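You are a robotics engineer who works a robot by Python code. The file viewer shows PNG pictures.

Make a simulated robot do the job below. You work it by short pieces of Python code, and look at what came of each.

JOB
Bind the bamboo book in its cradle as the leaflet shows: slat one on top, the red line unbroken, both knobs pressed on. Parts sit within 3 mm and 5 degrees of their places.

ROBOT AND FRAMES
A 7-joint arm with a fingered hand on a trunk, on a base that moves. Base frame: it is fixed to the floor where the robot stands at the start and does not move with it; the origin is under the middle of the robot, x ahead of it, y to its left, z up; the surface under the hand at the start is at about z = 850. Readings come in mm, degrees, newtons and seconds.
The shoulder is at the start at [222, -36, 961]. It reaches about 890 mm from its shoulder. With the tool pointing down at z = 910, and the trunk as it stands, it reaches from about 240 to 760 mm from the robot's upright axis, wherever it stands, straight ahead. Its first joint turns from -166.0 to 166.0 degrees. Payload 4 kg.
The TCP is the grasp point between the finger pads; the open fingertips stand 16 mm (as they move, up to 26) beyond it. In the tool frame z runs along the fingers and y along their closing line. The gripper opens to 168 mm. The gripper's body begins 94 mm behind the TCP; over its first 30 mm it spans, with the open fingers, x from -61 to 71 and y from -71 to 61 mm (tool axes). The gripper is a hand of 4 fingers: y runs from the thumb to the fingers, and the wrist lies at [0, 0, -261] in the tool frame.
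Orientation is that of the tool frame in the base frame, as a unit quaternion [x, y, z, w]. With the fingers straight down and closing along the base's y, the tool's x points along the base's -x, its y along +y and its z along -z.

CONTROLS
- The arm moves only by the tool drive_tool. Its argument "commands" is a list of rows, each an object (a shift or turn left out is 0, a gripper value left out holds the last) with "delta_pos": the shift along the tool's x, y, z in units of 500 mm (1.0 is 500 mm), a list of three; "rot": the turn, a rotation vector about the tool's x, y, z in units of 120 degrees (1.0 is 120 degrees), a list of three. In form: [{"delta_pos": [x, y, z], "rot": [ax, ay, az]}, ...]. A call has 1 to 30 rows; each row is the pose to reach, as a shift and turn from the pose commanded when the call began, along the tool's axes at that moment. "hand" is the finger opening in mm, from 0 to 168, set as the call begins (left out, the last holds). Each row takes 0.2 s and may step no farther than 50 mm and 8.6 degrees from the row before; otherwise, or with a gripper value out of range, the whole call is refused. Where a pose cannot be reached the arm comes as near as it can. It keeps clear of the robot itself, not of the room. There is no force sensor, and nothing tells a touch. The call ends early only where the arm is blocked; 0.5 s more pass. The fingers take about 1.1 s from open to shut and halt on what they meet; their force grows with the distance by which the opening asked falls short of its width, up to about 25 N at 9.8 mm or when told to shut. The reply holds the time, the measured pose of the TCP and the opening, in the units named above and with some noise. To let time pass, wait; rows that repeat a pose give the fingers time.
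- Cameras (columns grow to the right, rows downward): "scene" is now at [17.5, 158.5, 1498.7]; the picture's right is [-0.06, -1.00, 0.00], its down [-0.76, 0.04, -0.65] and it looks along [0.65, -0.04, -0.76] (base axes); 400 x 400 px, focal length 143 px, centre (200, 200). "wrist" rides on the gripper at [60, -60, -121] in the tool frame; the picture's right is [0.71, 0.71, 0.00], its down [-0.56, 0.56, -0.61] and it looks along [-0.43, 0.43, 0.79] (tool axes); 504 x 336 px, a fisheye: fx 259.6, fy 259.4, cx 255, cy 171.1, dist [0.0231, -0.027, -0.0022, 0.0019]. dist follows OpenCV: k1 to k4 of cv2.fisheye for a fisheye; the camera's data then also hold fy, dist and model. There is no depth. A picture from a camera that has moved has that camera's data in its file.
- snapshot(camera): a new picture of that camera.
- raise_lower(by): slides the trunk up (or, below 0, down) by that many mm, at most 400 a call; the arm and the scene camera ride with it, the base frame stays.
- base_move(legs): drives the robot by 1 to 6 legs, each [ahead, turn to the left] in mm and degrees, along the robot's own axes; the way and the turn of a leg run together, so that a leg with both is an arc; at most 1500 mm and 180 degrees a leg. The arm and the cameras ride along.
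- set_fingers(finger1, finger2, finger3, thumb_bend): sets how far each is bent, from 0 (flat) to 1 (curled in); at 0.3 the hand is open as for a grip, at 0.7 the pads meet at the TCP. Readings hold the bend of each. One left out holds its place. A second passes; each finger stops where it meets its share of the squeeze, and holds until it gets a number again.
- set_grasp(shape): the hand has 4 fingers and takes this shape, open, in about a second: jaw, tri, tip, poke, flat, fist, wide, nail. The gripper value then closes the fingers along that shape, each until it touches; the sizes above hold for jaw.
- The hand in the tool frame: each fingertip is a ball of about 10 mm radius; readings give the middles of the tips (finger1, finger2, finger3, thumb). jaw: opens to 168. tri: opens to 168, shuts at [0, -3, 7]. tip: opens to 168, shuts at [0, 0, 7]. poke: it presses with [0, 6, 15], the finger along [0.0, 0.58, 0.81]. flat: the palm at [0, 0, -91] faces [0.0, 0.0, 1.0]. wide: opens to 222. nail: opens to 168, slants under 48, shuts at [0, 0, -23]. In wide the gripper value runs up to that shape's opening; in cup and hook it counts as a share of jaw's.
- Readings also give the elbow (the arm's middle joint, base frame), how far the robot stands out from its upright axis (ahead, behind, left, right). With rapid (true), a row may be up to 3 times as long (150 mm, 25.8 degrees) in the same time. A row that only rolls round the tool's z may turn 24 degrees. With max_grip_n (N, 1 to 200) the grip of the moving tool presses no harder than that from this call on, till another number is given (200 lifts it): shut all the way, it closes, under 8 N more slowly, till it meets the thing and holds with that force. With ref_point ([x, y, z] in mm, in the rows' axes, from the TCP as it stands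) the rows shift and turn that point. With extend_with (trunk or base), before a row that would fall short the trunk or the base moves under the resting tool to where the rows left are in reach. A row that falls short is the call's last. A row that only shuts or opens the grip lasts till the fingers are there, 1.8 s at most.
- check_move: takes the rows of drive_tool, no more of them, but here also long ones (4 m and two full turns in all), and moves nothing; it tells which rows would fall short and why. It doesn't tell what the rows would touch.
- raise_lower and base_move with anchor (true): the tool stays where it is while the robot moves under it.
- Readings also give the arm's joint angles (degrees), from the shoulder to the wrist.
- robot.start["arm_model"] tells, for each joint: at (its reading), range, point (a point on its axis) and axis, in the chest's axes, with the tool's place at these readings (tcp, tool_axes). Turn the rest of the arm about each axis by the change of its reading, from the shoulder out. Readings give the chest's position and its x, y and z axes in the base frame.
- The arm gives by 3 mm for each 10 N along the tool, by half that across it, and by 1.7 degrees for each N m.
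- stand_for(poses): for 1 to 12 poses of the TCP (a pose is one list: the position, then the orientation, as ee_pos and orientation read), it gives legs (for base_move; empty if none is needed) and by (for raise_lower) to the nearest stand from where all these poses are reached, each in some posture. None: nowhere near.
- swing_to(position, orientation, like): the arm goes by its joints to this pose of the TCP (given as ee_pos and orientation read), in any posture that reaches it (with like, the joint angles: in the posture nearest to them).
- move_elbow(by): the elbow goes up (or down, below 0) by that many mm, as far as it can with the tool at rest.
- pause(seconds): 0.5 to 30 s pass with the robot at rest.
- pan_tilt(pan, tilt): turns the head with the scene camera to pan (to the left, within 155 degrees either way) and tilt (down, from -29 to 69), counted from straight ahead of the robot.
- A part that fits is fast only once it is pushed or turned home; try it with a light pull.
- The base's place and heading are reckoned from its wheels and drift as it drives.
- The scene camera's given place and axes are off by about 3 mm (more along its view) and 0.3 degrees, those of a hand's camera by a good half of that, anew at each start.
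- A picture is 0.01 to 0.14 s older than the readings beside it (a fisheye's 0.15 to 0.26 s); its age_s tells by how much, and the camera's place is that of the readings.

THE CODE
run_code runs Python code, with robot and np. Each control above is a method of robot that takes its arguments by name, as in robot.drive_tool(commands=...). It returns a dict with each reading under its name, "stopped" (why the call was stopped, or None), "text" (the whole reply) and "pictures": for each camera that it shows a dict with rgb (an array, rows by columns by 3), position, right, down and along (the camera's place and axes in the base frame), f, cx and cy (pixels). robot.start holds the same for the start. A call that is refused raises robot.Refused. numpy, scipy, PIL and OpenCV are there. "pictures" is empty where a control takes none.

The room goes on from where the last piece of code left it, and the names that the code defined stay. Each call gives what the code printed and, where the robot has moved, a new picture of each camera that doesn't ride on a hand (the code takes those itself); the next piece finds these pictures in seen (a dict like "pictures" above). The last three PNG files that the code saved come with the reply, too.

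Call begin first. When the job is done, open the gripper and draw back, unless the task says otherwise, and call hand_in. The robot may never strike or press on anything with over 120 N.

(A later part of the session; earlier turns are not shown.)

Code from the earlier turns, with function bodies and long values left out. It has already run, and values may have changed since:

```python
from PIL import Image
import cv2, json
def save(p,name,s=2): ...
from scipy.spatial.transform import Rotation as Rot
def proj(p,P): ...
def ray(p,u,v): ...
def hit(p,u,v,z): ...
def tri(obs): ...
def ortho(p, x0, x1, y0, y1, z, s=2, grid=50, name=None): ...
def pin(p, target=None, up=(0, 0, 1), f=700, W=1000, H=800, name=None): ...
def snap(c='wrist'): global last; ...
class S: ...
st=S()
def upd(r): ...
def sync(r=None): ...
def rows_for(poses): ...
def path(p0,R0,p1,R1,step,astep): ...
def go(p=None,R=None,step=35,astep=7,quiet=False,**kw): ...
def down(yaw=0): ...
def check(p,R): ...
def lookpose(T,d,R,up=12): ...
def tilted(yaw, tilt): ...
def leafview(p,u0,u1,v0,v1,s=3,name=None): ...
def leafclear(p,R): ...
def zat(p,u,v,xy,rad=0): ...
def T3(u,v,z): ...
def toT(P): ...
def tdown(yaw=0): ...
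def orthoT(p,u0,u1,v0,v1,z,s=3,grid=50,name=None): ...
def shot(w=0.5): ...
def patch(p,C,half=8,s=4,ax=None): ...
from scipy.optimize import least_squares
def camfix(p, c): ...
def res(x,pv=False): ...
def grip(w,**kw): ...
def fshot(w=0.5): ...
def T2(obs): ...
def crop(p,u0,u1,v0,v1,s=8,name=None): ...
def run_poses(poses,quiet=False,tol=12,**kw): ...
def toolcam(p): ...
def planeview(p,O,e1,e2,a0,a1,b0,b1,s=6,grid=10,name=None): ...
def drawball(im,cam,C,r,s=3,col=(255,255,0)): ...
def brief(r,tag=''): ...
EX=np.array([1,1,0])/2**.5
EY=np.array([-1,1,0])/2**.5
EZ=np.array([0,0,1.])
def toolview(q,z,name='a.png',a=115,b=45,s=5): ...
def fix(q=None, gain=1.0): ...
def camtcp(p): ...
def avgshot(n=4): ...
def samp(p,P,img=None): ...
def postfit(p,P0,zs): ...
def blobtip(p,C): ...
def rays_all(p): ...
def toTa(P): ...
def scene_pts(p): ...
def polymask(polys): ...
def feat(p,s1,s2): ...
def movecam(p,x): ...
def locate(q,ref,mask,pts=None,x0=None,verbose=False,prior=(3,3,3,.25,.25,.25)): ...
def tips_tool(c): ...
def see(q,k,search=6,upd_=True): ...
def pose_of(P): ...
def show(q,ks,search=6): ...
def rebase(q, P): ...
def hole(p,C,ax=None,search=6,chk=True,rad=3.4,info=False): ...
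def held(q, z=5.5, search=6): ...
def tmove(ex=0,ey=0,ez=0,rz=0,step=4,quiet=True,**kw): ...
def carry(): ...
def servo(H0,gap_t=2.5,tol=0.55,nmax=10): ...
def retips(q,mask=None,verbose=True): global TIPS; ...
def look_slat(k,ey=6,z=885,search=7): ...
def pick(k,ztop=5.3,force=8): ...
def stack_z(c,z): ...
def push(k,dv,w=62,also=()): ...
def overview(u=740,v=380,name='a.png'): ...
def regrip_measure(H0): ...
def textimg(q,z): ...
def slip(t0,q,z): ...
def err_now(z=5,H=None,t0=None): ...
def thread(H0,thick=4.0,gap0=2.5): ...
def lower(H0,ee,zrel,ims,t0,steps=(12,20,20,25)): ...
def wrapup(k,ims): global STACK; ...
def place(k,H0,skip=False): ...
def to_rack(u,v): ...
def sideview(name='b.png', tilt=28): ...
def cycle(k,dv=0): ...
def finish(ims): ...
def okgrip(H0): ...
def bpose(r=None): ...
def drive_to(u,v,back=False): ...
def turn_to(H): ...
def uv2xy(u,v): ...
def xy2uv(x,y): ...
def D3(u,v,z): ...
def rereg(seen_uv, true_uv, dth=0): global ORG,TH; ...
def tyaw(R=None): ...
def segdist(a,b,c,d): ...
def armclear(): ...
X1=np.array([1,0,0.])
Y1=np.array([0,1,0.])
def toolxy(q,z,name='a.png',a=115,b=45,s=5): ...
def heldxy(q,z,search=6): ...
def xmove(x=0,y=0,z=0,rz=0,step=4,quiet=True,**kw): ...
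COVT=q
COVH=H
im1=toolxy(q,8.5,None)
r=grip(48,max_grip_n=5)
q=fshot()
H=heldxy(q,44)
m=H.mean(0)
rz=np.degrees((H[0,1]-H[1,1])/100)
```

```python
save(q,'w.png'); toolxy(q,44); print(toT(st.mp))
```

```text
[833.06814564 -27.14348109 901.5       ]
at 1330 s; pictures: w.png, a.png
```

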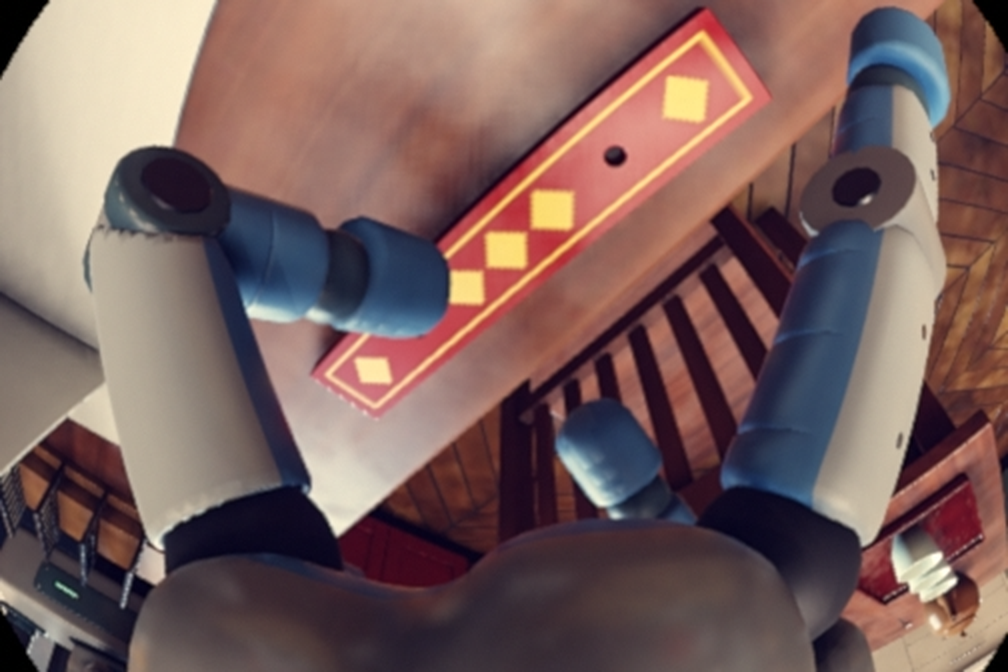

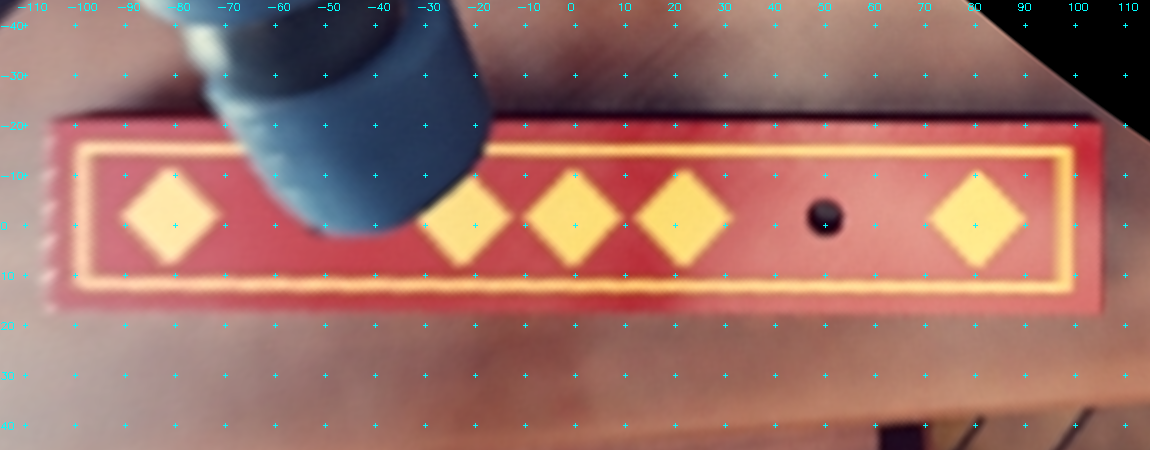

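```python
DX=np.array([-80,-22,0,22,80.])
def coverpose(q,x0,ax=(X1,Y1),use=None,verbose=False):
    # x: centre (3, tool frame along ax), pitch, yaw (deg)
    tc=toolcam(q); e1,e2=ax; x=np.array(x0,float)
    def frame(x):
        Rm=Rot.from_rotvec(np.radians(x[4])*EZ)*Rot.from_rotvec(np.radians(x[3])*e2); return e1*x[0]+e2*x[1]+EZ*x[2],Rm.apply(e1),Rm.apply(e2)
    for it in range(3):
        C,a1,a2=frame(x); ob=[]
        for i,d in enumerate(DX):
            if use is not None and i not in use: continue
            o=patch(tc,C+d*a1,half=13,s=4,ax=(a1,a2))
            if o is None: continue
            im,P,a,b=o; rg=im[...,1]-0.6*im[...,2]; inner=(np.abs(a)+np.abs(b)<5); lim=(np.abs(a)<11)&(np.abs(b)<11.5)
            outer=(np.abs(a)+np.abs(b)>14)&lim; hi=np.median(rg[inner]); lo=np.median(rg[outer])
            if hi-lo<12: continue
            m=((rg>(hi+lo)/2)&lim).astype(np.uint8); nl,lab,stt,cen=cv2.connectedComponentsWithStats(m); l=lab[52,52]
            if l==0: continue
            area=stt[l,4]/16
            if it==2 and not 165<area<215: continue
            ob.append((d,proj(tc,P[lab==l].mean(0)),area))
        if len(ob)<3: return None
        def f(x):
            C,a1,a2=frame(x); return np.r_[np.concatenate([proj(tc,C+d*a1)-uv for d,uv,_ in ob])/0.1,x[3]/5]
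        s=least_squares(f,x); x=s.x
    C,a1,a2=frame(x)
    if verbose: print('  cover',np.round(x,2),'n',len(ob),'res %.2f'%(np.abs(s.fun[:-1]).max()*.1),[round(o[2]) for o in ob])
    return x,np.array([C+50*a1,C-50*a1])
print(np.round(COVH,2).tolist()); coverpose(COVT,[0,0,23,0,0],verbose=True)
x,Hh=coverpose(q,[0,-1,43,0,0],verbose=True)
xmove(x[0],x[1],x[2]-3,x[4],step=8); q=fshot(); x,Hh=coverpose(q,[0,0,3,0,0],verbose=True); xmove(x[0],x[1],0,x[4])
for i in range(6):
    xmove(0,0,3.5,step=3.5); q=fshot(); x,Hh=coverpose(q,[0,0,x[2]-3,0,0],verbose=True); print('   err z %.1f'%(st.mp-st.p)[2],st.r['fingertips'],st.r['bend'])
    if (st.mp-st.p)[2]>4: break
save(q,'w.png'); toolxy(q,x[2]);
```

```text
[[49.1, 0.7, 22.99], [-50.9, 0.8, 22.99]]
  cover [-0.78  0.72 22.68  0.16 -0.08] n 5 res 0.10 [197, 206, 199, 194, 184]
  cover [ 0.13 -1.82 42.84 -0.12  0.18] n 5 res 1.01 [200, 177, 203, 201, 197]
  cover [ 1.07  0.43  2.5  -0.15  0.2 ] n 5 res 0.12 [203, 194, 189, 192, 188]
  cover [-0.14 -0.57 -0.72  0.07 -0.35] n 4 res 0.05 [193, 188, 191, 187]
   err z 0.2 [[123.6, -0.1, -13.2], [-0.1, 32.9, -23.3], [-123.5, 0.5, -12.8], [0.2, -32.4, -21.9]] [0.05, 0.64, 0.04, 0.45]
  cover [-1.23 -0.37 -4.85  0.1  -0.31] n 4 res 0.08 [196, 188, 191, 187]
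   err z -0.2 [[123.6, -0.1, -13.2], [-0.1, 32.9, -23.3], [-123.5, 0.5, -12.8], [0.2, -32.4, -21.9]] [0.05, 0.64, 0.04, 0.45]
  cover [-1.22 -0.36 -7.62 -0.02 -0.29] n 4 res 0.02 [194, 190, 190, 186]
   err z -0.0 [[123.6, -0.1, -13.2], [-0.1, 32.9, -23.3], [-123.5, 0.5, -12.8], [0.2, -32.4, -21.9]] [0.05, 0.64, 0.04, 0.45]
  cover [ -1.27  -0.34 -10.69  -0.04  -0.27] n 4 res 0.03 [194, 190, 193, 185]
   err z 0.2 [[123.6, -0.1, -13.2], [-0.1, 32.9, -23.3], [-123.5, 0.5, -12.8], [0.2, -32.4, -21.9]] [0.05, 0.64, 0.04, 0.45]
  cover [ -1.08  -0.28 -13.95  -0.25  -0.25] n 4 res 0.03 [195, 188, 191, 183]
   err z 1.7 [[124.7, 0.1, -13.0], [-0.1, 32.9, -23.3], [-125.5, -0.3, -14.4], [0.2, -32.4, -21.9]] [0.03, 0.64, 0.02, 0.45]
  cover [ -1.13  -0.27 -15.5   -0.14  -0.33] n 4 res 0.05 [192, 191, 192, 183]
   err z 3.3 [[126.4, 0.5, -15.0], [-0.1, 32.9, -23.3], [-125.5, -0.3, -14.4], [0.2, -32.4, -21.9]] [0.0, 0.64, 0.0, 0.45]
at 1339 s; pictures: scene, w.png, a.png
```

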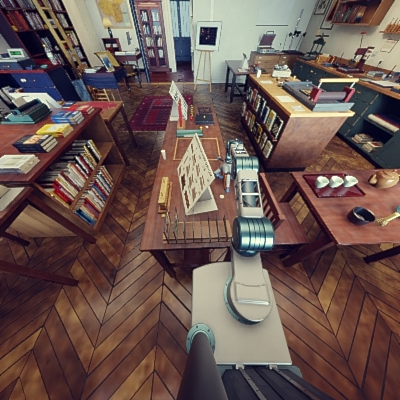

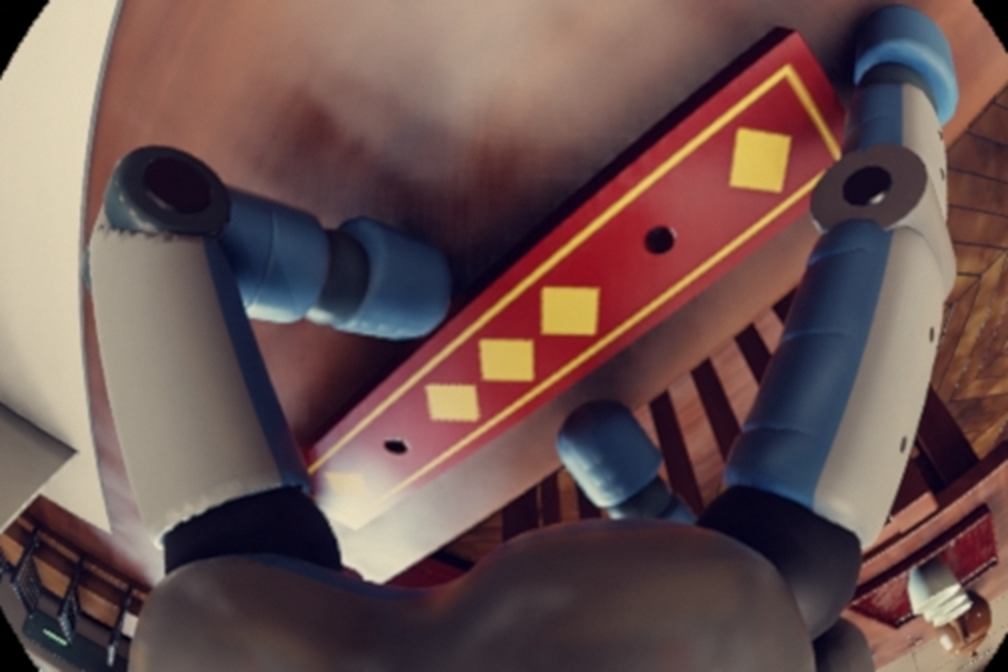

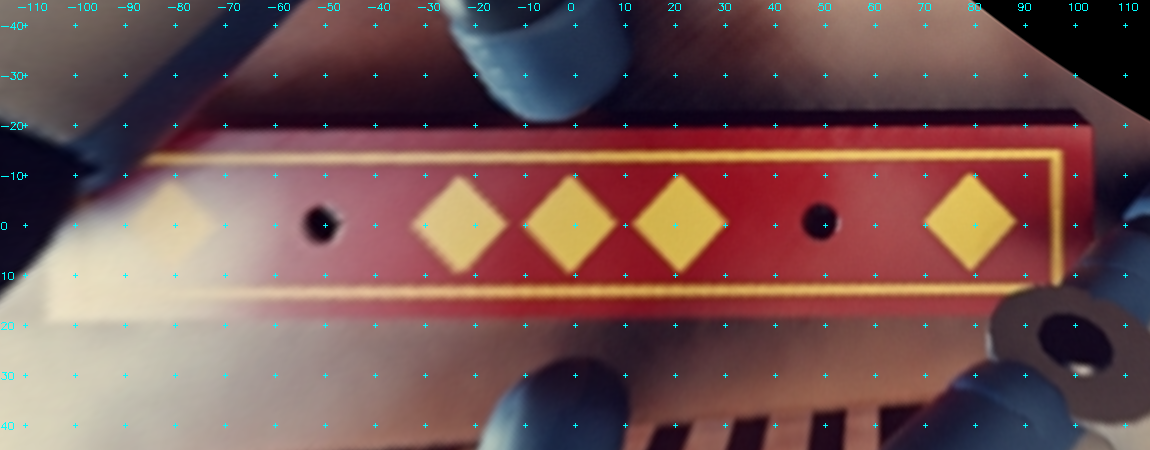

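```python
go(st.p+[0,0,75],step=10,quiet=True); q=fshot(); fix(q)
def sf(**kw):
    r=robot.set_fingers(**kw); upd(r); print(kw,r['shape'],r['width'],r['bend'],r['fingertips']); return r
sf(finger1=1.0); ims=[fshot()['rgb']]
sf(finger3=1.0); ims.append(fshot()['rgb'])
sf(finger2=0.68,thumb_bend=0.47); ims.append(fshot()['rgb'])
sf(finger2=0.6,thumb_bend=0.6); ims.append(fshot()['rgb'])
Image.fromarray(np.vstack([np.hstack(ims[:2]),np.hstack(ims[2:])])).save('a.png')
```

```text
{'finger1': 1.0} fingers 104.8 [0.14, 0.64, 0.05, 0.45] [[113.6, 0.6, -4.4], [-0.1, 32.9, -23.3], [-124.4, 0.0, -11.6], [0.2, -32.4, -21.9]]
{'finger3': 1.0} fingers 88.8 [0.3, 0.64, 0.15, 0.45] [[94.2, 0.5, 6.7], [-0.1, 32.9, -23.3], [-113.3, 0.6, -3.5], [0.2, -32.4, -21.9]]
{'finger2': 0.68, 'thumb_bend': 0.47} fingers 68.3 [0.39, 0.66, 0.3, 0.47] [[72.8, -0.3, 13.3], [0.3, 29.6, -19.7], [-92.0, 0.4, 8.5], [0.0, -27.4, -14.6]]
{'finger2': 0.6, 'thumb_bend': 0.6} fingers 43.9 [0.5, 0.68, 0.39, 0.55] [[48.5, 0.3, 15.7], [0.1, 25.9, -15.2], [-72.1, 0.4, 13.8], [0.4, -24.6, -7.9]]
at 1349 s; pictures: scene, a.png
```

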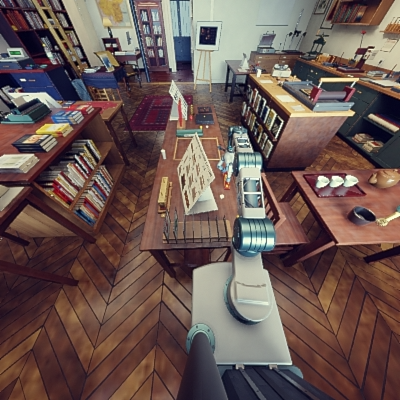

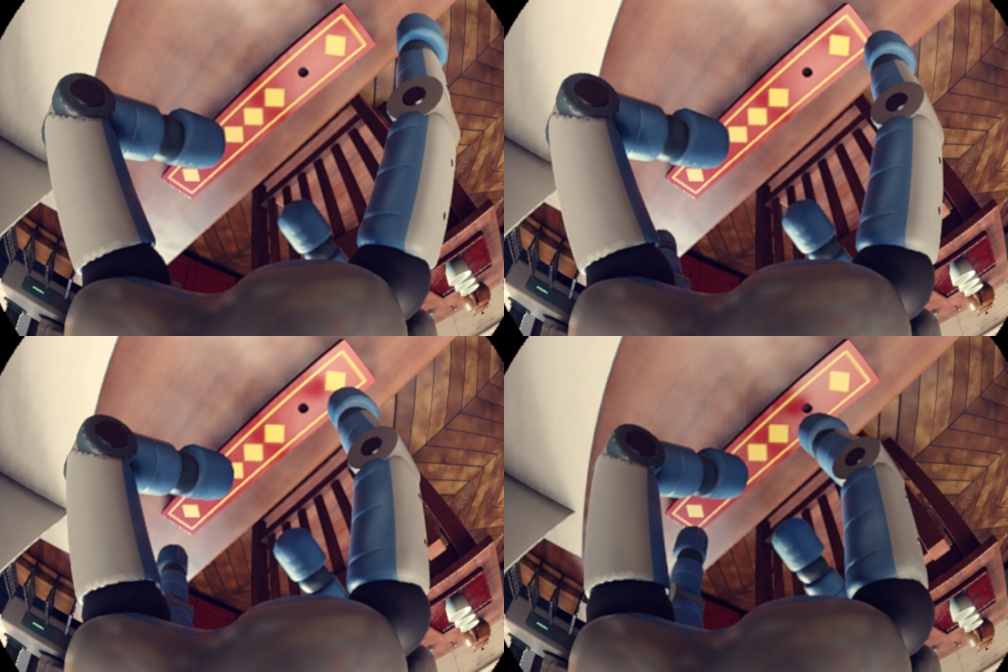

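```python
r=grip(100,max_grip_n=10); r=robot.set_grasp(shape='flat'); upd(r); print('flat',r['width'],r['bend'],r['fingertips']); ims=[fshot()['rgb']]
r=grip(60); print('flat 60',r['width'],r['bend'],r['fingertips']); ims.append(fshot()['rgb'])
r=robot.set_grasp(shape='tip'); upd(r); grip(70)
sf(finger2=0.54,thumb_bend=0.54,finger1=0.05,finger3=0.05); ims.append(fshot()['rgb'])
sf(finger2=0.6,thumb_bend=0.6); ims.append(fshot()['rgb']); print(st.r['fingertips'])
Image.fromarray(np.vstack([np.hstack(ims[:2]),np.hstack(ims[2:])])).save('a.png')
```

```text
flat 0.0 [0.57, 0.55, 0.57, 0.7] [[28.7, 0.0, 17.1], [-0.2, 34.0, 18.3], [-27.9, 0.1, 17.0], [-0.4, 22.7, -4.3]]
flat 60 0.0 [0.58, 0.54, 0.59, 0.7] [[25.3, 0.3, 16.9], [-0.1, 36.5, 18.5], [-26.2, -0.1, 17.7], [-0.6, 23.4, -3.6]]
{'finger2': 0.54, 'thumb_bend': 0.54, 'finger1': 0.05, 'finger3': 0.05} fingers 123.1 [0.0, 0.54, 0.0, 0.54] [[128.8, -0.3, -18.0], [-0.2, 42.9, 7.3], [-126.2, -0.2, -15.3], [-0.3, -43.4, 7.0]]
{'finger2': 0.6, 'thumb_bend': 0.6} fingers 120.7 [0.0, 0.6, 0.0, 0.6] [[130.6, -0.1, -17.0], [-0.5, 31.2, 7.4], [-126.2, -0.2, -15.3], [-0.5, -30.5, 6.7]]
[[130.6, -0.1, -17.0], [-0.5, 31.2, 7.4], [-126.2, -0.2, -15.3], [0.1, -30.0, 7.8]]
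at 1364 s; pictures: scene, a.png
```

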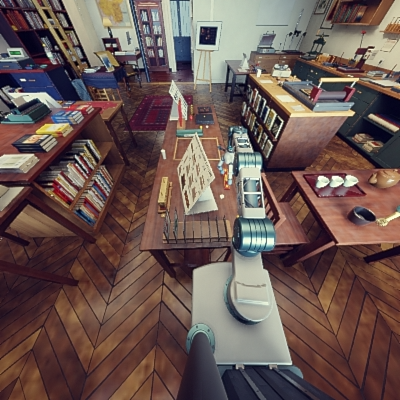

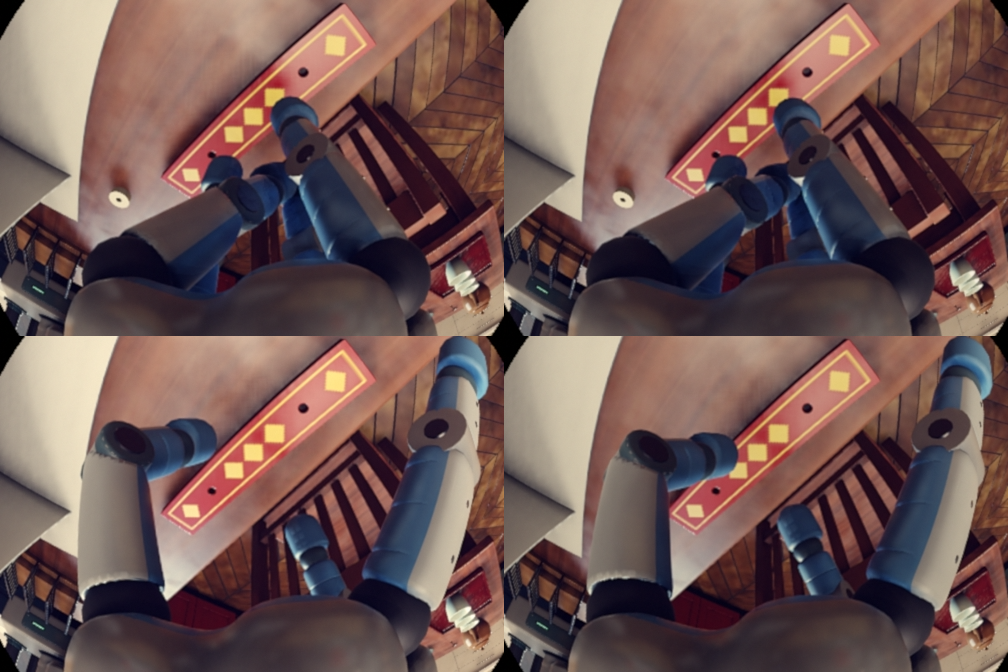

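```python
r=robot.set_grasp(shape='wide'); upd(r)
go(T3(835,-26,950),tdown(-4.7)); print(st.r['joint angles'],armclear())
sf(finger1=0,finger3=0)
for b in (0.08,0.12,0.16,0.2,0.10):
    sf(finger2=b,thumb_bend=b)
q=fshot(); save(q,'w.png'); print(st.r['fingertips'])
AX2=(np.array([0,1,0.]),np.array([-1,0,0.]))
x,Hh=coverpose(q,[0,0,91,0,0],ax=AX2,verbose=True)
```

```text
t 1367.6 uvz [834.3 -25.5 946.4] err [-0.7  0.5 -3.6] rot err [-0.2  0.2  0.2] w 221.7 chest z 1099.1 stop None
[8.8, -8.7, 63.6, 28.7, -3.0, 88.1, 4.6] 149.14371257763776
{'finger1': 0, 'finger3': 0} fingers 157.7 [0.07, 0.08, 0.01, 0.05] [[122.6, -0.4, -12.3], [0.0, 121.3, -11.3], [-127.0, 0.1, -15.9], [0.4, -121.9, -11.8]]
{'finger2': 0.08, 'thumb_bend': 0.08} fingers 157.0 [0.07, 0.06, 0.01, 0.07] [[122.6, -0.4, -12.3], [-0.2, 123.1, -12.1], [-127.0, 0.1, -15.9], [-0.2, -121.6, -10.8]]
{'finger2': 0.12, 'thumb_bend': 0.12} fingers 153.8 [0.07, 0.12, 0.01, 0.11] [[122.6, -0.4, -12.3], [-0.1, 116.7, -7.5], [-127.0, 0.1, -15.9], [0.1, -116.4, -7.2]]
{'finger2': 0.16, 'thumb_bend': 0.16} fingers 151.0 [0.07, 0.16, 0.01, 0.17] [[122.6, -0.4, -12.3], [-0.2, 111.1, -3.1], [-127.0, 0.1, -15.9], [0.5, -110.5, -3.2]]
{'finger2': 0.2, 'thumb_bend': 0.2} fingers 147.5 [0.07, 0.2, 0.01, 0.2] [[122.6, -0.4, -12.3], [-0.1, 107.3, 0.5], [-127.0, 0.1, -15.9], [0.3, -106.8, 0.4]]
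{'finger2': 0.1, 'thumb_bend': 0.1} fingers 155.2 [0.07, 0.11, 0.01, 0.09] [[122.6, -0.4, -12.3], [-0.1, 117.5, -7.3], [-127.0, 0.1, -15.9], [-0.1, -119.4, -9.9]]
[[122.6, -0.4, -12.3], [-0.3, 117.8, -7.9], [-127.0, 0.1, -15.9], [-0.1, -119.4, -9.9]]
  cover [-1.6  -2.92 88.73  0.41  0.39] n 5 res 0.05 [192, 198, 195, 196, 211]
at 1374 s; pictures: scene, w.png
```

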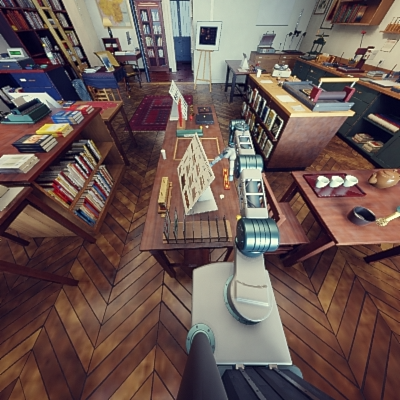

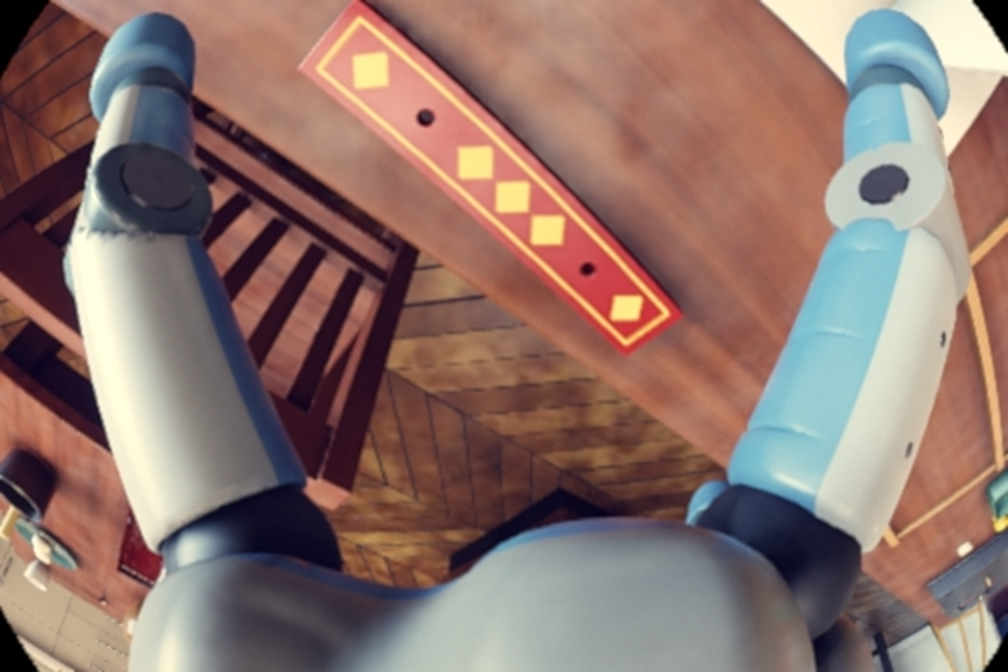

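```python
def amove(ax,a=0,b=0,z=0,rz=0,step=4,quiet=True,**kw):
    return go(st.p+st.R.apply(ax[0]*a+ax[1]*b+EZ*z),st.R*Rot.from_euler('z',rz,degrees=True),step=step,quiet=quiet,**kw)
sf(finger1=0.15); sf(finger1=0.0)
amove(AX2,x[0],x[1],x[2]-18,x[4],step=12); q=fshot(); x,Hh=coverpose(q,[0,0,18,0,0],ax=AX2,verbose=True)
amove(AX2,x[0],x[1],x[2]-5,x[4]); q=fshot(); x,Hh=coverpose(q,[0,0,5,0,0],ax=AX2,verbose=True)
amove(AX2,x[0],x[1],x[2]+1.5,x[4],step=3,quiet=False); q=fshot(); x,Hh=coverpose(q,[0,0,-1.5,0,0],ax=AX2,verbose=True); print(st.r['fingertips']); save(q,'w.png')
```

```text
{'finger1': 0.15} fingers 149.3 [0.14, 0.1, 0.01, 0.09] [[113.7, 0.2, -5.2], [-0.3, 117.8, -7.9], [-127.0, 0.1, -15.9], [-0.1, -119.4, -9.9]]
{'finger1': 0.0} fingers 155.8 [0.06, 0.1, 0.01, 0.09] [[123.2, 0.4, -13.3], [-0.3, 117.8, -7.9], [-127.0, 0.1, -15.9], [-0.1, -119.4, -9.9]]
  cover [ 0.31  0.77 18.06  0.38  0.4 ] n 5 res 0.12 [187, 194, 196, 202, 210]
  cover [ 0.18 -0.16  6.6   0.41 -0.11] n 5 res 0.06 [186, 192, 189, 203, 208]
 t 1380.8 uvz [831.3 -25.9 856.8] err [-1.4  1.  -1.3] rot err [-0.3  0.2  0.4] w 161.5 chest z 1099.0 stop None
  cover [-0.01 -0.13 -2.31  0.48 -0.16] n 5 res 0.14 [181, 193, 192, 200, 207]
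[[130.1, 0.4, -19.7], [-0.3, 117.8, -7.9], [-127.0, 0.1, -15.9], [-0.1, -119.4, -9.9]]
at 1381 s; pictures: scene, w.png
```

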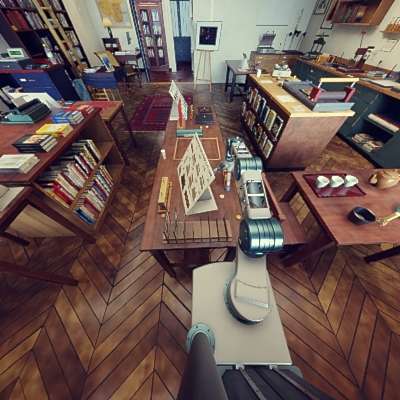

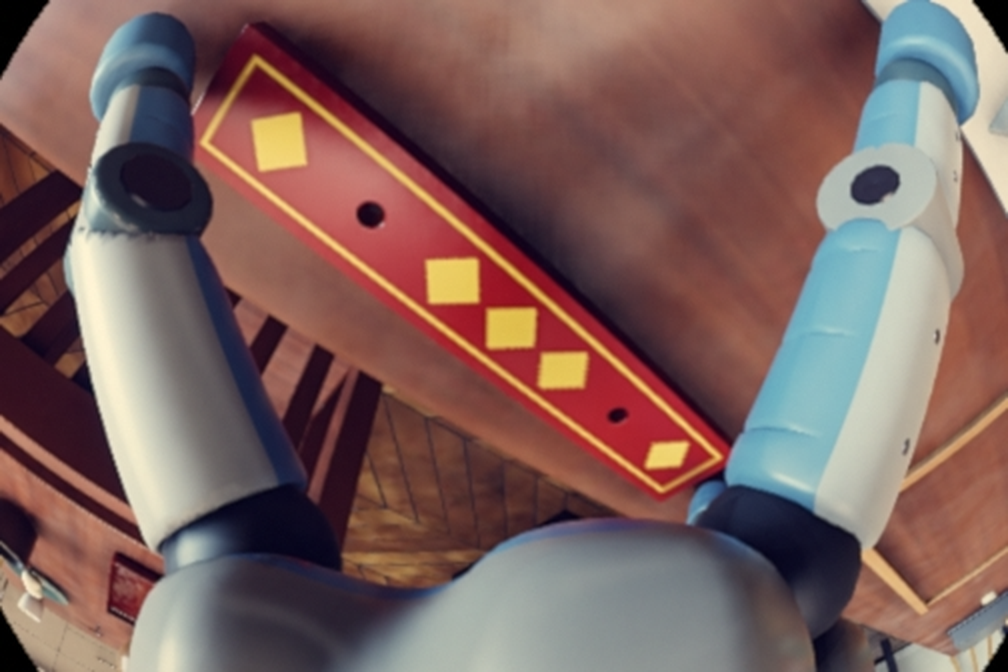

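```python
sf(finger2=0.24,thumb_bend=0.24); q=fshot(1.0); x,Hh=coverpose(q,[0,0,-2,0,0],ax=AX2,verbose=True); print(st.r['fingertips'],np.round(st.mp-st.p,1))
go(st.p+[0,0,10],step=3,quiet=True)
for i in range(3):
    q=fshot(1.5); o=coverpose(q,[0,0,x[2]+(3 if i==0 else 0),0,0],ax=AX2,verbose=True); print(st.r['fingertips'])
    if o is not None: x=o[0]
save(q,'w.png')
```

```text
{'finger2': 0.24, 'thumb_bend': 0.24} fingers 155.8 [0.0, 0.13, 0.01, 0.2] [[130.1, 0.4, -19.7], [0.1, 115.0, -4.5], [-127.0, 0.1, -15.9], [-0.2, -109.6, -0.6]]
  cover [ 3.54 -0.18  0.04  0.6  -0.22] n 5 res 0.15 [178, 194, 190, 202, 203]
[[130.1, 0.4, -19.7], [0.1, 115.0, -4.5], [-127.0, 0.1, -15.9], [-0.1, -109.2, -2.5]] [-1.  -0.1 -0.3]
[[130.1, 0.4, -19.7], [-0.1, 110.5, -2.6], [-127.0, 0.1, -15.9], [-0.1, -100.3, 3.5]]
  cover [11.41 -0.14  8.6   0.39 -0.11] n 5 res 0.14 [179, 192, 195, 204, 202]
[[130.1, 0.4, -19.7], [0.4, 110.3, -0.9], [-127.0, 0.1, -15.9], [-0.1, -100.3, 3.5]]
[[130.1, 0.4, -19.7], [0.4, 110.3, -0.9], [-127.0, 0.1, -15.9], [-0.1, -100.3, 3.5]]
at 1389 s; pictures: scene, w.png
```

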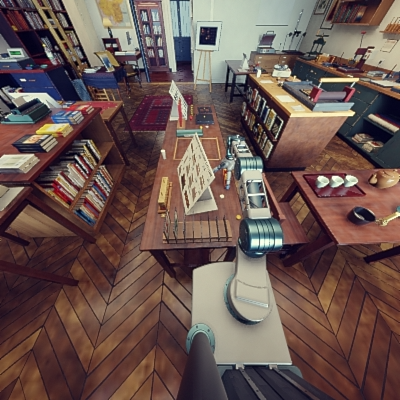

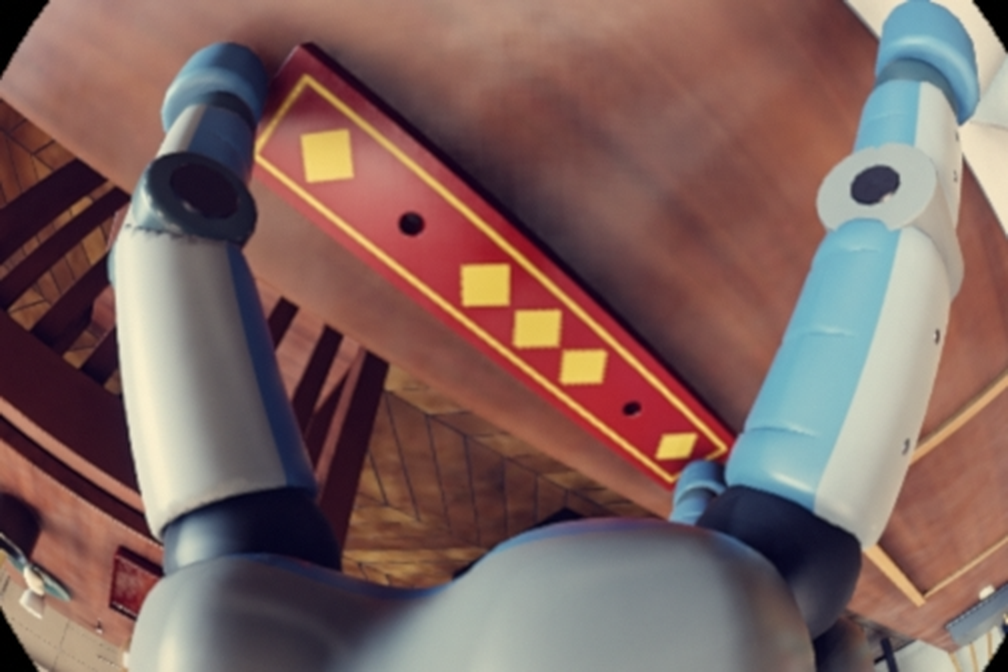

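```python
sf(finger2=0.05,thumb_bend=0.05); go(st.p+[0,0,50],step=10,quiet=True); r=robot.set_grasp(shape='wide'); upd(r)
go(T3(834,-16,915),tdown(-94.7)); r=robot.set_grasp(shape='nail'); upd(r); r=grip(48,max_grip_n=10); r=robot.pause(seconds=1); upd(r); print(r['fingertips'])
AX1=(X1,Y1)
q=fshot(); o=coverpose(q,[0,0,57,0,0],use=(0,2,3,4),verbose=True); x=o[0]
amove(AX1,x[0],x[1],x[2]-3,x[4],step=8); q=fshot(); x,Hh=coverpose(q,[0,0,3,0,0],verbose=True)
amove(AX1,x[0],x[1],x[2]+10,x[4]); q=fshot(); x,Hh=coverpose(q,[0,0,-10,0,0],verbose=True); fix(q); amove(AX1,x[0],x[1],0,x[4])
for i in range(6):
    xmove(0,0,3,step=3); q=fshot(); x,Hh=coverpose(q,[0,0,x[2]-2,0,0],verbose=True); print('   err z %.1f'%(st.mp-st.p)[2],st.r['fingertips'],st.r['bend'])
    if (st.mp-st.p)[2]>7 or x[2]<-19: break
```

```text
{'finger2': 0.05, 'thumb_bend': 0.05} fingers 164.2 [0.0, 0.09, 0.01, 0.06] [[130.1, 0.4, -19.7], [0.4, 120.2, -9.4], [-127.0, 0.1, -15.9], [-0.6, -122.8, -13.7]]
 t 1395.8 uvz [832.3 -16.1 913. ] err [-1.7 -0.1 -2. ] rot err [-0.2  0.1 -0.1] w 220.9 chest z 1099.2 stop None
[[124.2, -0.3, -12.9], [0.2, 32.6, -23.0], [-124.1, -0.6, -10.4], [0.4, -34.4, -21.8]]
  cover [-0.38 -0.67 53.85  0.14  0.66] n 4 res 0.09 [201, 202, 199, 198]
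  cover [-0.12  1.03  3.02  0.24  0.19] n 4 res 0.11 [200, 187, 190, 188]
  cover [ 0.62 -1.58 -9.    0.06 -0.28] n 4 res 0.00 [193, 189, 193, 186]
  cover [ -0.66   0.75 -12.89   0.14   0.21] n 4 res 0.08 [195, 189, 190, 184]
   err z -1.0 [[125.4, 0.0, -12.7], [0.2, 32.6, -23.0], [-124.1, -0.6, -10.4], [0.4, -34.4, -21.8]] [0.04, 0.64, 0.05, 0.45]
  cover [ -0.24   0.05 -15.55  -0.09   0.26] n 4 res 0.05 [193, 190, 193, 183]
   err z -1.5 [[126.5, -0.3, -14.9], [0.2, 32.6, -23.0], [-126.3, -0.3, -15.1], [0.4, -34.4, -21.8]] [0.0, 0.64, 0.0, 0.45]
  cover [ -0.64   0.17 -16.13  -0.18   0.21] n 4 res 0.01 [193, 189, 191, 184]
   err z 2.1 [[124.4, 0.4, -13.2], [0.2, 32.6, -23.0], [-123.8, 0.7, -13.4], [0.4, -34.4, -21.8]] [0.01, 0.64, 0.05, 0.45]
  cover [ -0.2    0.29 -16.2   -0.04   0.22] n 4 res 0.07 [191, 189, 191, 184]
   err z 4.9 [[125.3, -0.1, -13.6], [0.2, 32.6, -23.0], [-124.9, 0.2, -13.7], [0.4, -34.4, -21.8]] [0.01, 0.64, 0.04, 0.45]
  cover [  0.23   0.21 -16.21   0.08   0.26] n 4 res 0.05 [190, 191, 192, 184]
   err z 8.4 [[125.8, -0.2, -14.3], [0.2, 32.6, -23.0], [-123.8, 0.1, -12.8], [0.4, -34.4, -21.8]] [0.0, 0.64, 0.04, 0.45]
at 1411 s; pictures: scene
```

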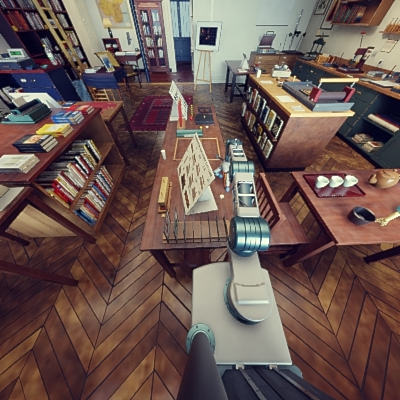

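```python
xmove(0,0,-5,step=3); q=fshot(); x,Hh=coverpose(q,[0,0,-16,0,0],verbose=True); print('   err z %.1f'%(st.mp-st.p)[2],st.r['fingertips'])
r=grip(0,max_grip_n=5); q=fshot(); o=coverpose(q,[0,0,-16,0,0],verbose=True); print(st.r['width'],st.r['fingertips']); im1=q['rgb']
go(st.p+[0,0,14],step=7,quiet=True)
for i in range(2):
    q=fshot(1.0); 
    for z in (-18,-6):
        o=coverpose(q,[0,0,z,0,0],verbose=True)
        if o is not None: break
    print(st.r['width'],st.r['fingertips'])
Image.fromarray(np.hstack([im1,q['rgb']])).resize((1512,504)).save('a.png')
```

```text
cover [ -0.17   0.16 -13.78  -0.1    0.19] n 4 res 0.06 [191, 189, 191, 183]
   err z 4.8 [[121.9, -0.7, -12.4], [0.2, 32.6, -23.0], [-123.8, -0.1, -12.0], [0.4, -34.4, -21.8]]
  cover [ -0.8    0.41 -14.85  -0.08   0.13] n 4 res 0.18 [193, 190, 190, 183]
28.7 [[123.5, -0.2, -13.4], [0.2, 23.6, -24.6], [-124.3, 0.2, -12.6], [-0.6, -23.1, -24.9]]
18.0 [[114.8, 0.2, -4.7], [0.5, 17.3, -24.5], [-114.6, 0.4, -4.7], [0.1, -17.3, -25.7]]
10.6 [[114.8, 0.2, -4.7], [-0.5, 13.4, -26.2], [-114.6, 0.4, -4.7], [-0.1, -12.7, -24.9]]
at 1417 s; pictures: scene, a.png
```

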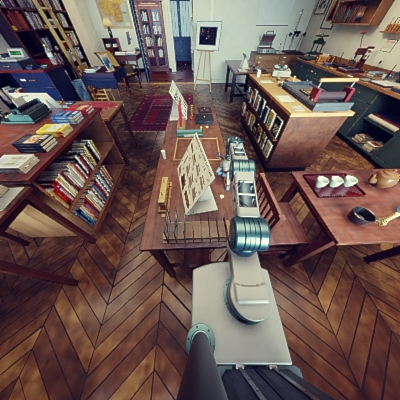

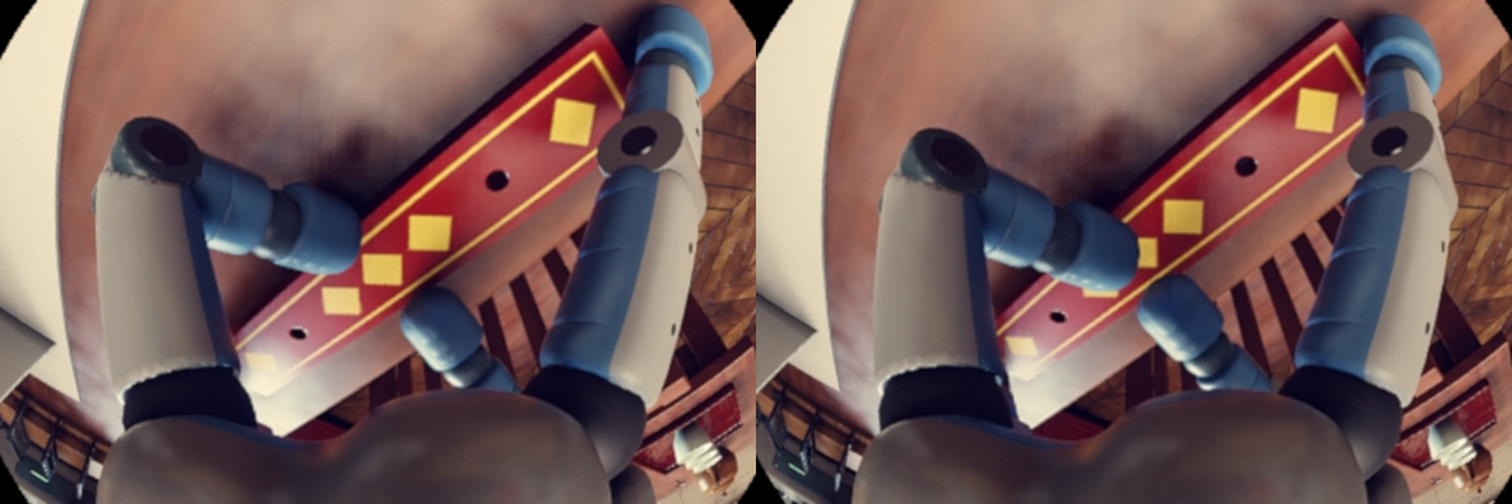

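```python
r=grip(60,max_grip_n=10); go(st.p+[0,0,45],step=10,quiet=True); r=robot.set_grasp(shape='jaw'); upd(r); grip(82)
go(T3(832,-16,905),tdown(-49.7)); q=fshot(); fix(q); AX3=(EX,EY)
x,Hh=coverpose(q,[0,0,46,0,0],ax=AX3,verbose=True); print('cover at',np.round(toT(camtcp(q)+q['R'].apply(Hh.mean(0))),1))
amove(AX3,x[0],x[1],x[2]-22,x[4],step=8,hand=76); q=fshot(); x,Hh=coverpose(q,[0,0,22,0,0],ax=AX3,verbose=True)
amove(AX3,x[0],x[1],x[2]-9.8,x[4],step=4); q=fshot(); x,Hh=coverpose(q,[0,0,9.8,0,0],ax=AX3,verbose=True)
r=grip(59,max_grip_n=10); print(r['width'],r['fingertips'])
t=toT(st.p); go(T3(838,-30,t[2]),tdown(-13),step=3,astep=2.5); q=fshot(); x,Hh=coverpose(q,[0,0,9.8,0,0],ax=AX3,verbose=True)
grip(76); go(st.p+[0,0,50],step=10,quiet=True); r=robot.set_grasp(shape='wide'); upd(r); q=fshot(); orthoT(q,700,940,-200,120,858,s=3,grid=20,name='a.png');
```

```text
t 1425.4 uvz [830.4 -14.6 904.8] err [-1.6  1.4 -0.2] rot err [-0.2 -0.   0.2] w 82.1 chest z 1099.5 stop None
  cover [-1.27  1.29 45.23  1.01 -0.43] n 3 res 0.03 [202, 198, 198]
cover at [832.7 -18.3 858.6]
  cover [ 0.68 -0.2  23.01  1.48 -0.41] n 3 res 0.02 [192, 197, 205]
  cover [-0.46  0.23  9.    1.29  0.19] n 3 res 0.10 [198, 191, 188]
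59.6 [[37.9, 0.4, 5.9], [-0.2, 38.8, 6.2], [-37.7, -0.2, 5.3], [-0.8, -38.4, 5.3]]
 t 1433.8 uvz [838.1 -29.9 867.8] err [0.1 0.1 0. ] rot err [-0.3  0.1 -0.1] w 59.4 chest z 1101.7 stop None
  cover [0.43 0.58 8.52 0.52 0.54] n 3 res 0.01 [194, 189, 193]
at 1438 s; pictures: scene, a.png
```

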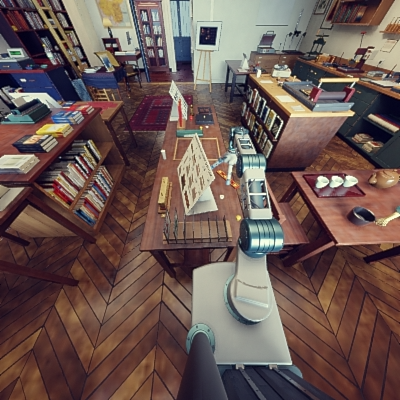

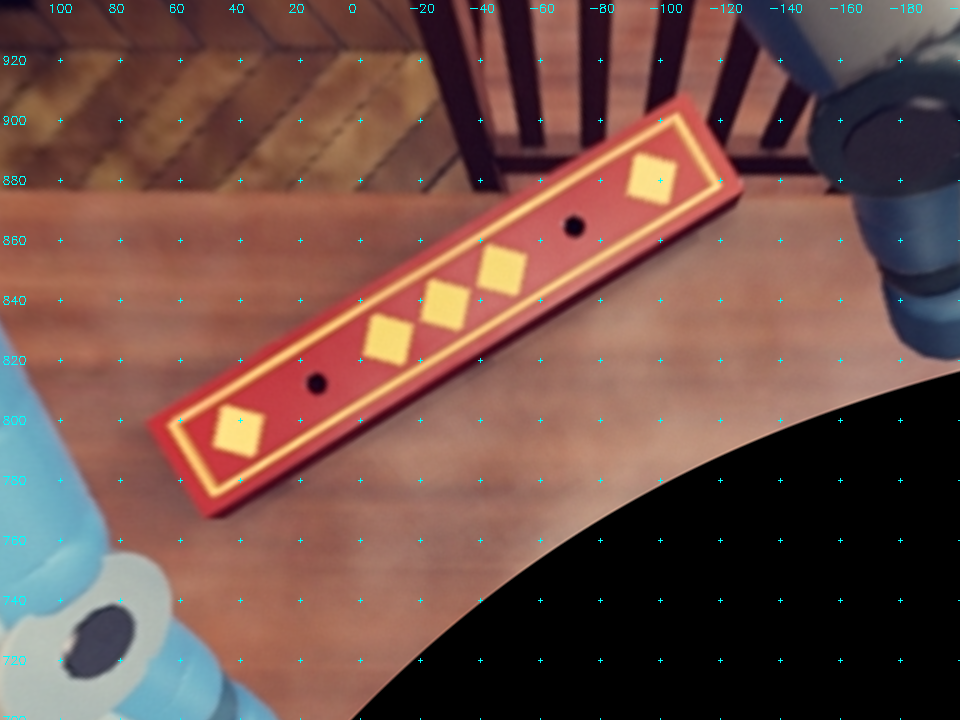

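```python
TIL=8.0
def nailR(yaw): return tdown(yaw)*Rot.from_euler('y',TIL,degrees=True)
Rn=nailR(-58.5); go(T3(838.5,-28.5,910)-Rn.apply([0,0,-15]),Rn); r=robot.set_grasp(shape='nail'); upd(r); r=grip(48,max_grip_n=10); r=robot.pause(seconds=1); upd(r); print(r['fingertips'],r['joint angles'],armclear())
def cov_err(x,zp=-16):
    # world shift that puts the cover's centre on the vertical through the pinch; height of the pinch point over the cover's top
    d=st.R.apply(x[:3]-np.array([0,0,zp])); return np.array([d[0],d[1],0]),-d[2]
def covguess(h,zp=-16): return [*(st.R.inv().apply([0,0,-h])+[0,0,zp]),-TIL,0]
def rotz(a): return Rot.from_euler('z',a,degrees=True)*st.R
q=fshot(); x,Hh=coverpose(q,covguess(52),use=(0,2,3,4),verbose=True); e,h=cov_err(x); print(e,h)
go(st.p+e+[0,0,-(h-12)],rotz(-x[4]),step=8); q=fshot(); x,Hh=coverpose(q,covguess(12),verbose=True); e,h=cov_err(x); print(e,h)
go(st.p+e+[0,0,-(h-2)],rotz(-x[4]),step=4); q=fshot(); x,Hh=coverpose(q,covguess(2),verbose=True); e,h=cov_err(x); print(e,h); fix(q); save(q,'w.png')
```

```text
t 1440.3 uvz [837.  -28.5 895.4] err [-0.4 -1.8  0.3] rot err [-0.4  0.1  0.1] w 220.9 chest z 1101.5 stop None
[[123.3, -0.1, -13.8], [-0.3, 32.8, -23.2], [-124.7, -0.2, -12.3], [0.2, -32.9, -22.6]] [16.3, -15.1, 53.7, 58.2, -9.6, 61.6, 63.1] 185.8859239029464
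  cover [-6.8   0.95 35.58 -7.66  0.42] n 4 res 0.04 [198, 198, 195, 199]
[0.80182774 0.67907099 0.        ] 52.02226429671969
 t 1446.7 uvz [837.2 -25.2 855.4] err [-0.8  0.6  0.3] rot err [-0.6  0.1  0.2] w 47.5 chest z 1101.5 stop None
  cover [-3.25 -0.48 -3.85 -7.41 -0.07] n 5 res 0.15 [188, 194, 188, 188, 187]
[-0.06665787 -1.60396191  0.        ] 12.482872658799293
 t 1448.3 uvz [836.6 -27.3 846.6] err [-1.7  0.1  2. ] rot err [-0.6  0.1  0.1] w 47.5 chest z 1101.5 stop None
  cover [  7.48   0.17 -13.16  -7.49   0.11] n 5 res 0.09 [188, 190, 190, 186, 187]
[-1.87270242  7.57648191  0.        ] 1.7686401279975161
at 1449 s; pictures: scene, w.png
```

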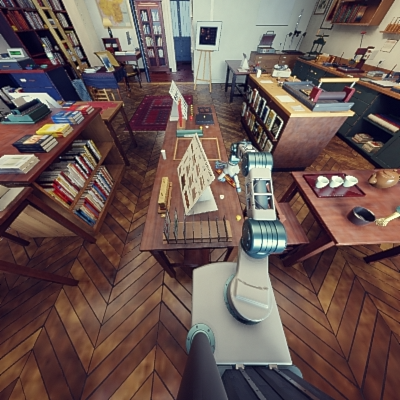

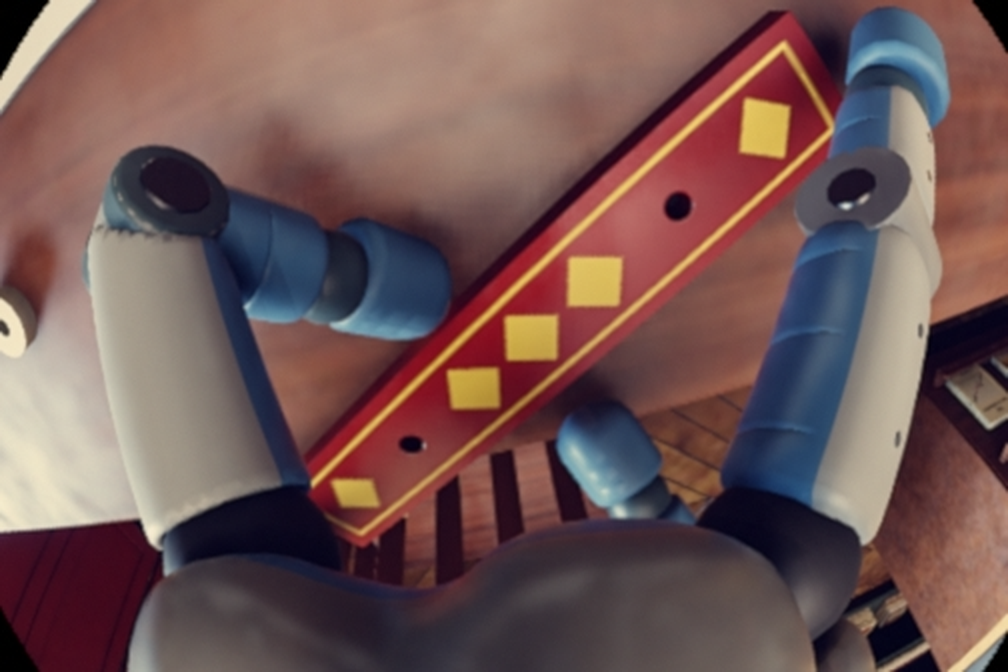

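```python
q=avgshot(3)
save(q['rgb'],'w.png') if False else None
from PIL import Image
Image.fromarray(q['rgb']).resize((1512,1008),Image.LANCZOS).save('w.png')
r=coverpose(q,x,verbose=True); print(r)
toolxy(q,-13,a=135,b=50)
print(toT(st.p),toT(st.mp),tyaw())
```

```text
  cover [  7.54   0.07 -13.12  -7.42   0.09] n 5 res 0.08 [188, 192, 190, 186, 186]
(array([  7.54022837,   0.06577381, -13.11763592,  -7.42427872,
         0.08950737]), array([[ 5.71209927e+01,  1.43228858e-01, -6.65684595e+00],
       [-4.20405360e+01, -1.16812386e-02, -1.95784259e+01]]))
[836.93154525 -27.1992641  845.49022413] [836.41982043 -27.22270325 846.5       ] -58.72174345610095
at 1449 s; pictures: scene, w.png, a.png
```

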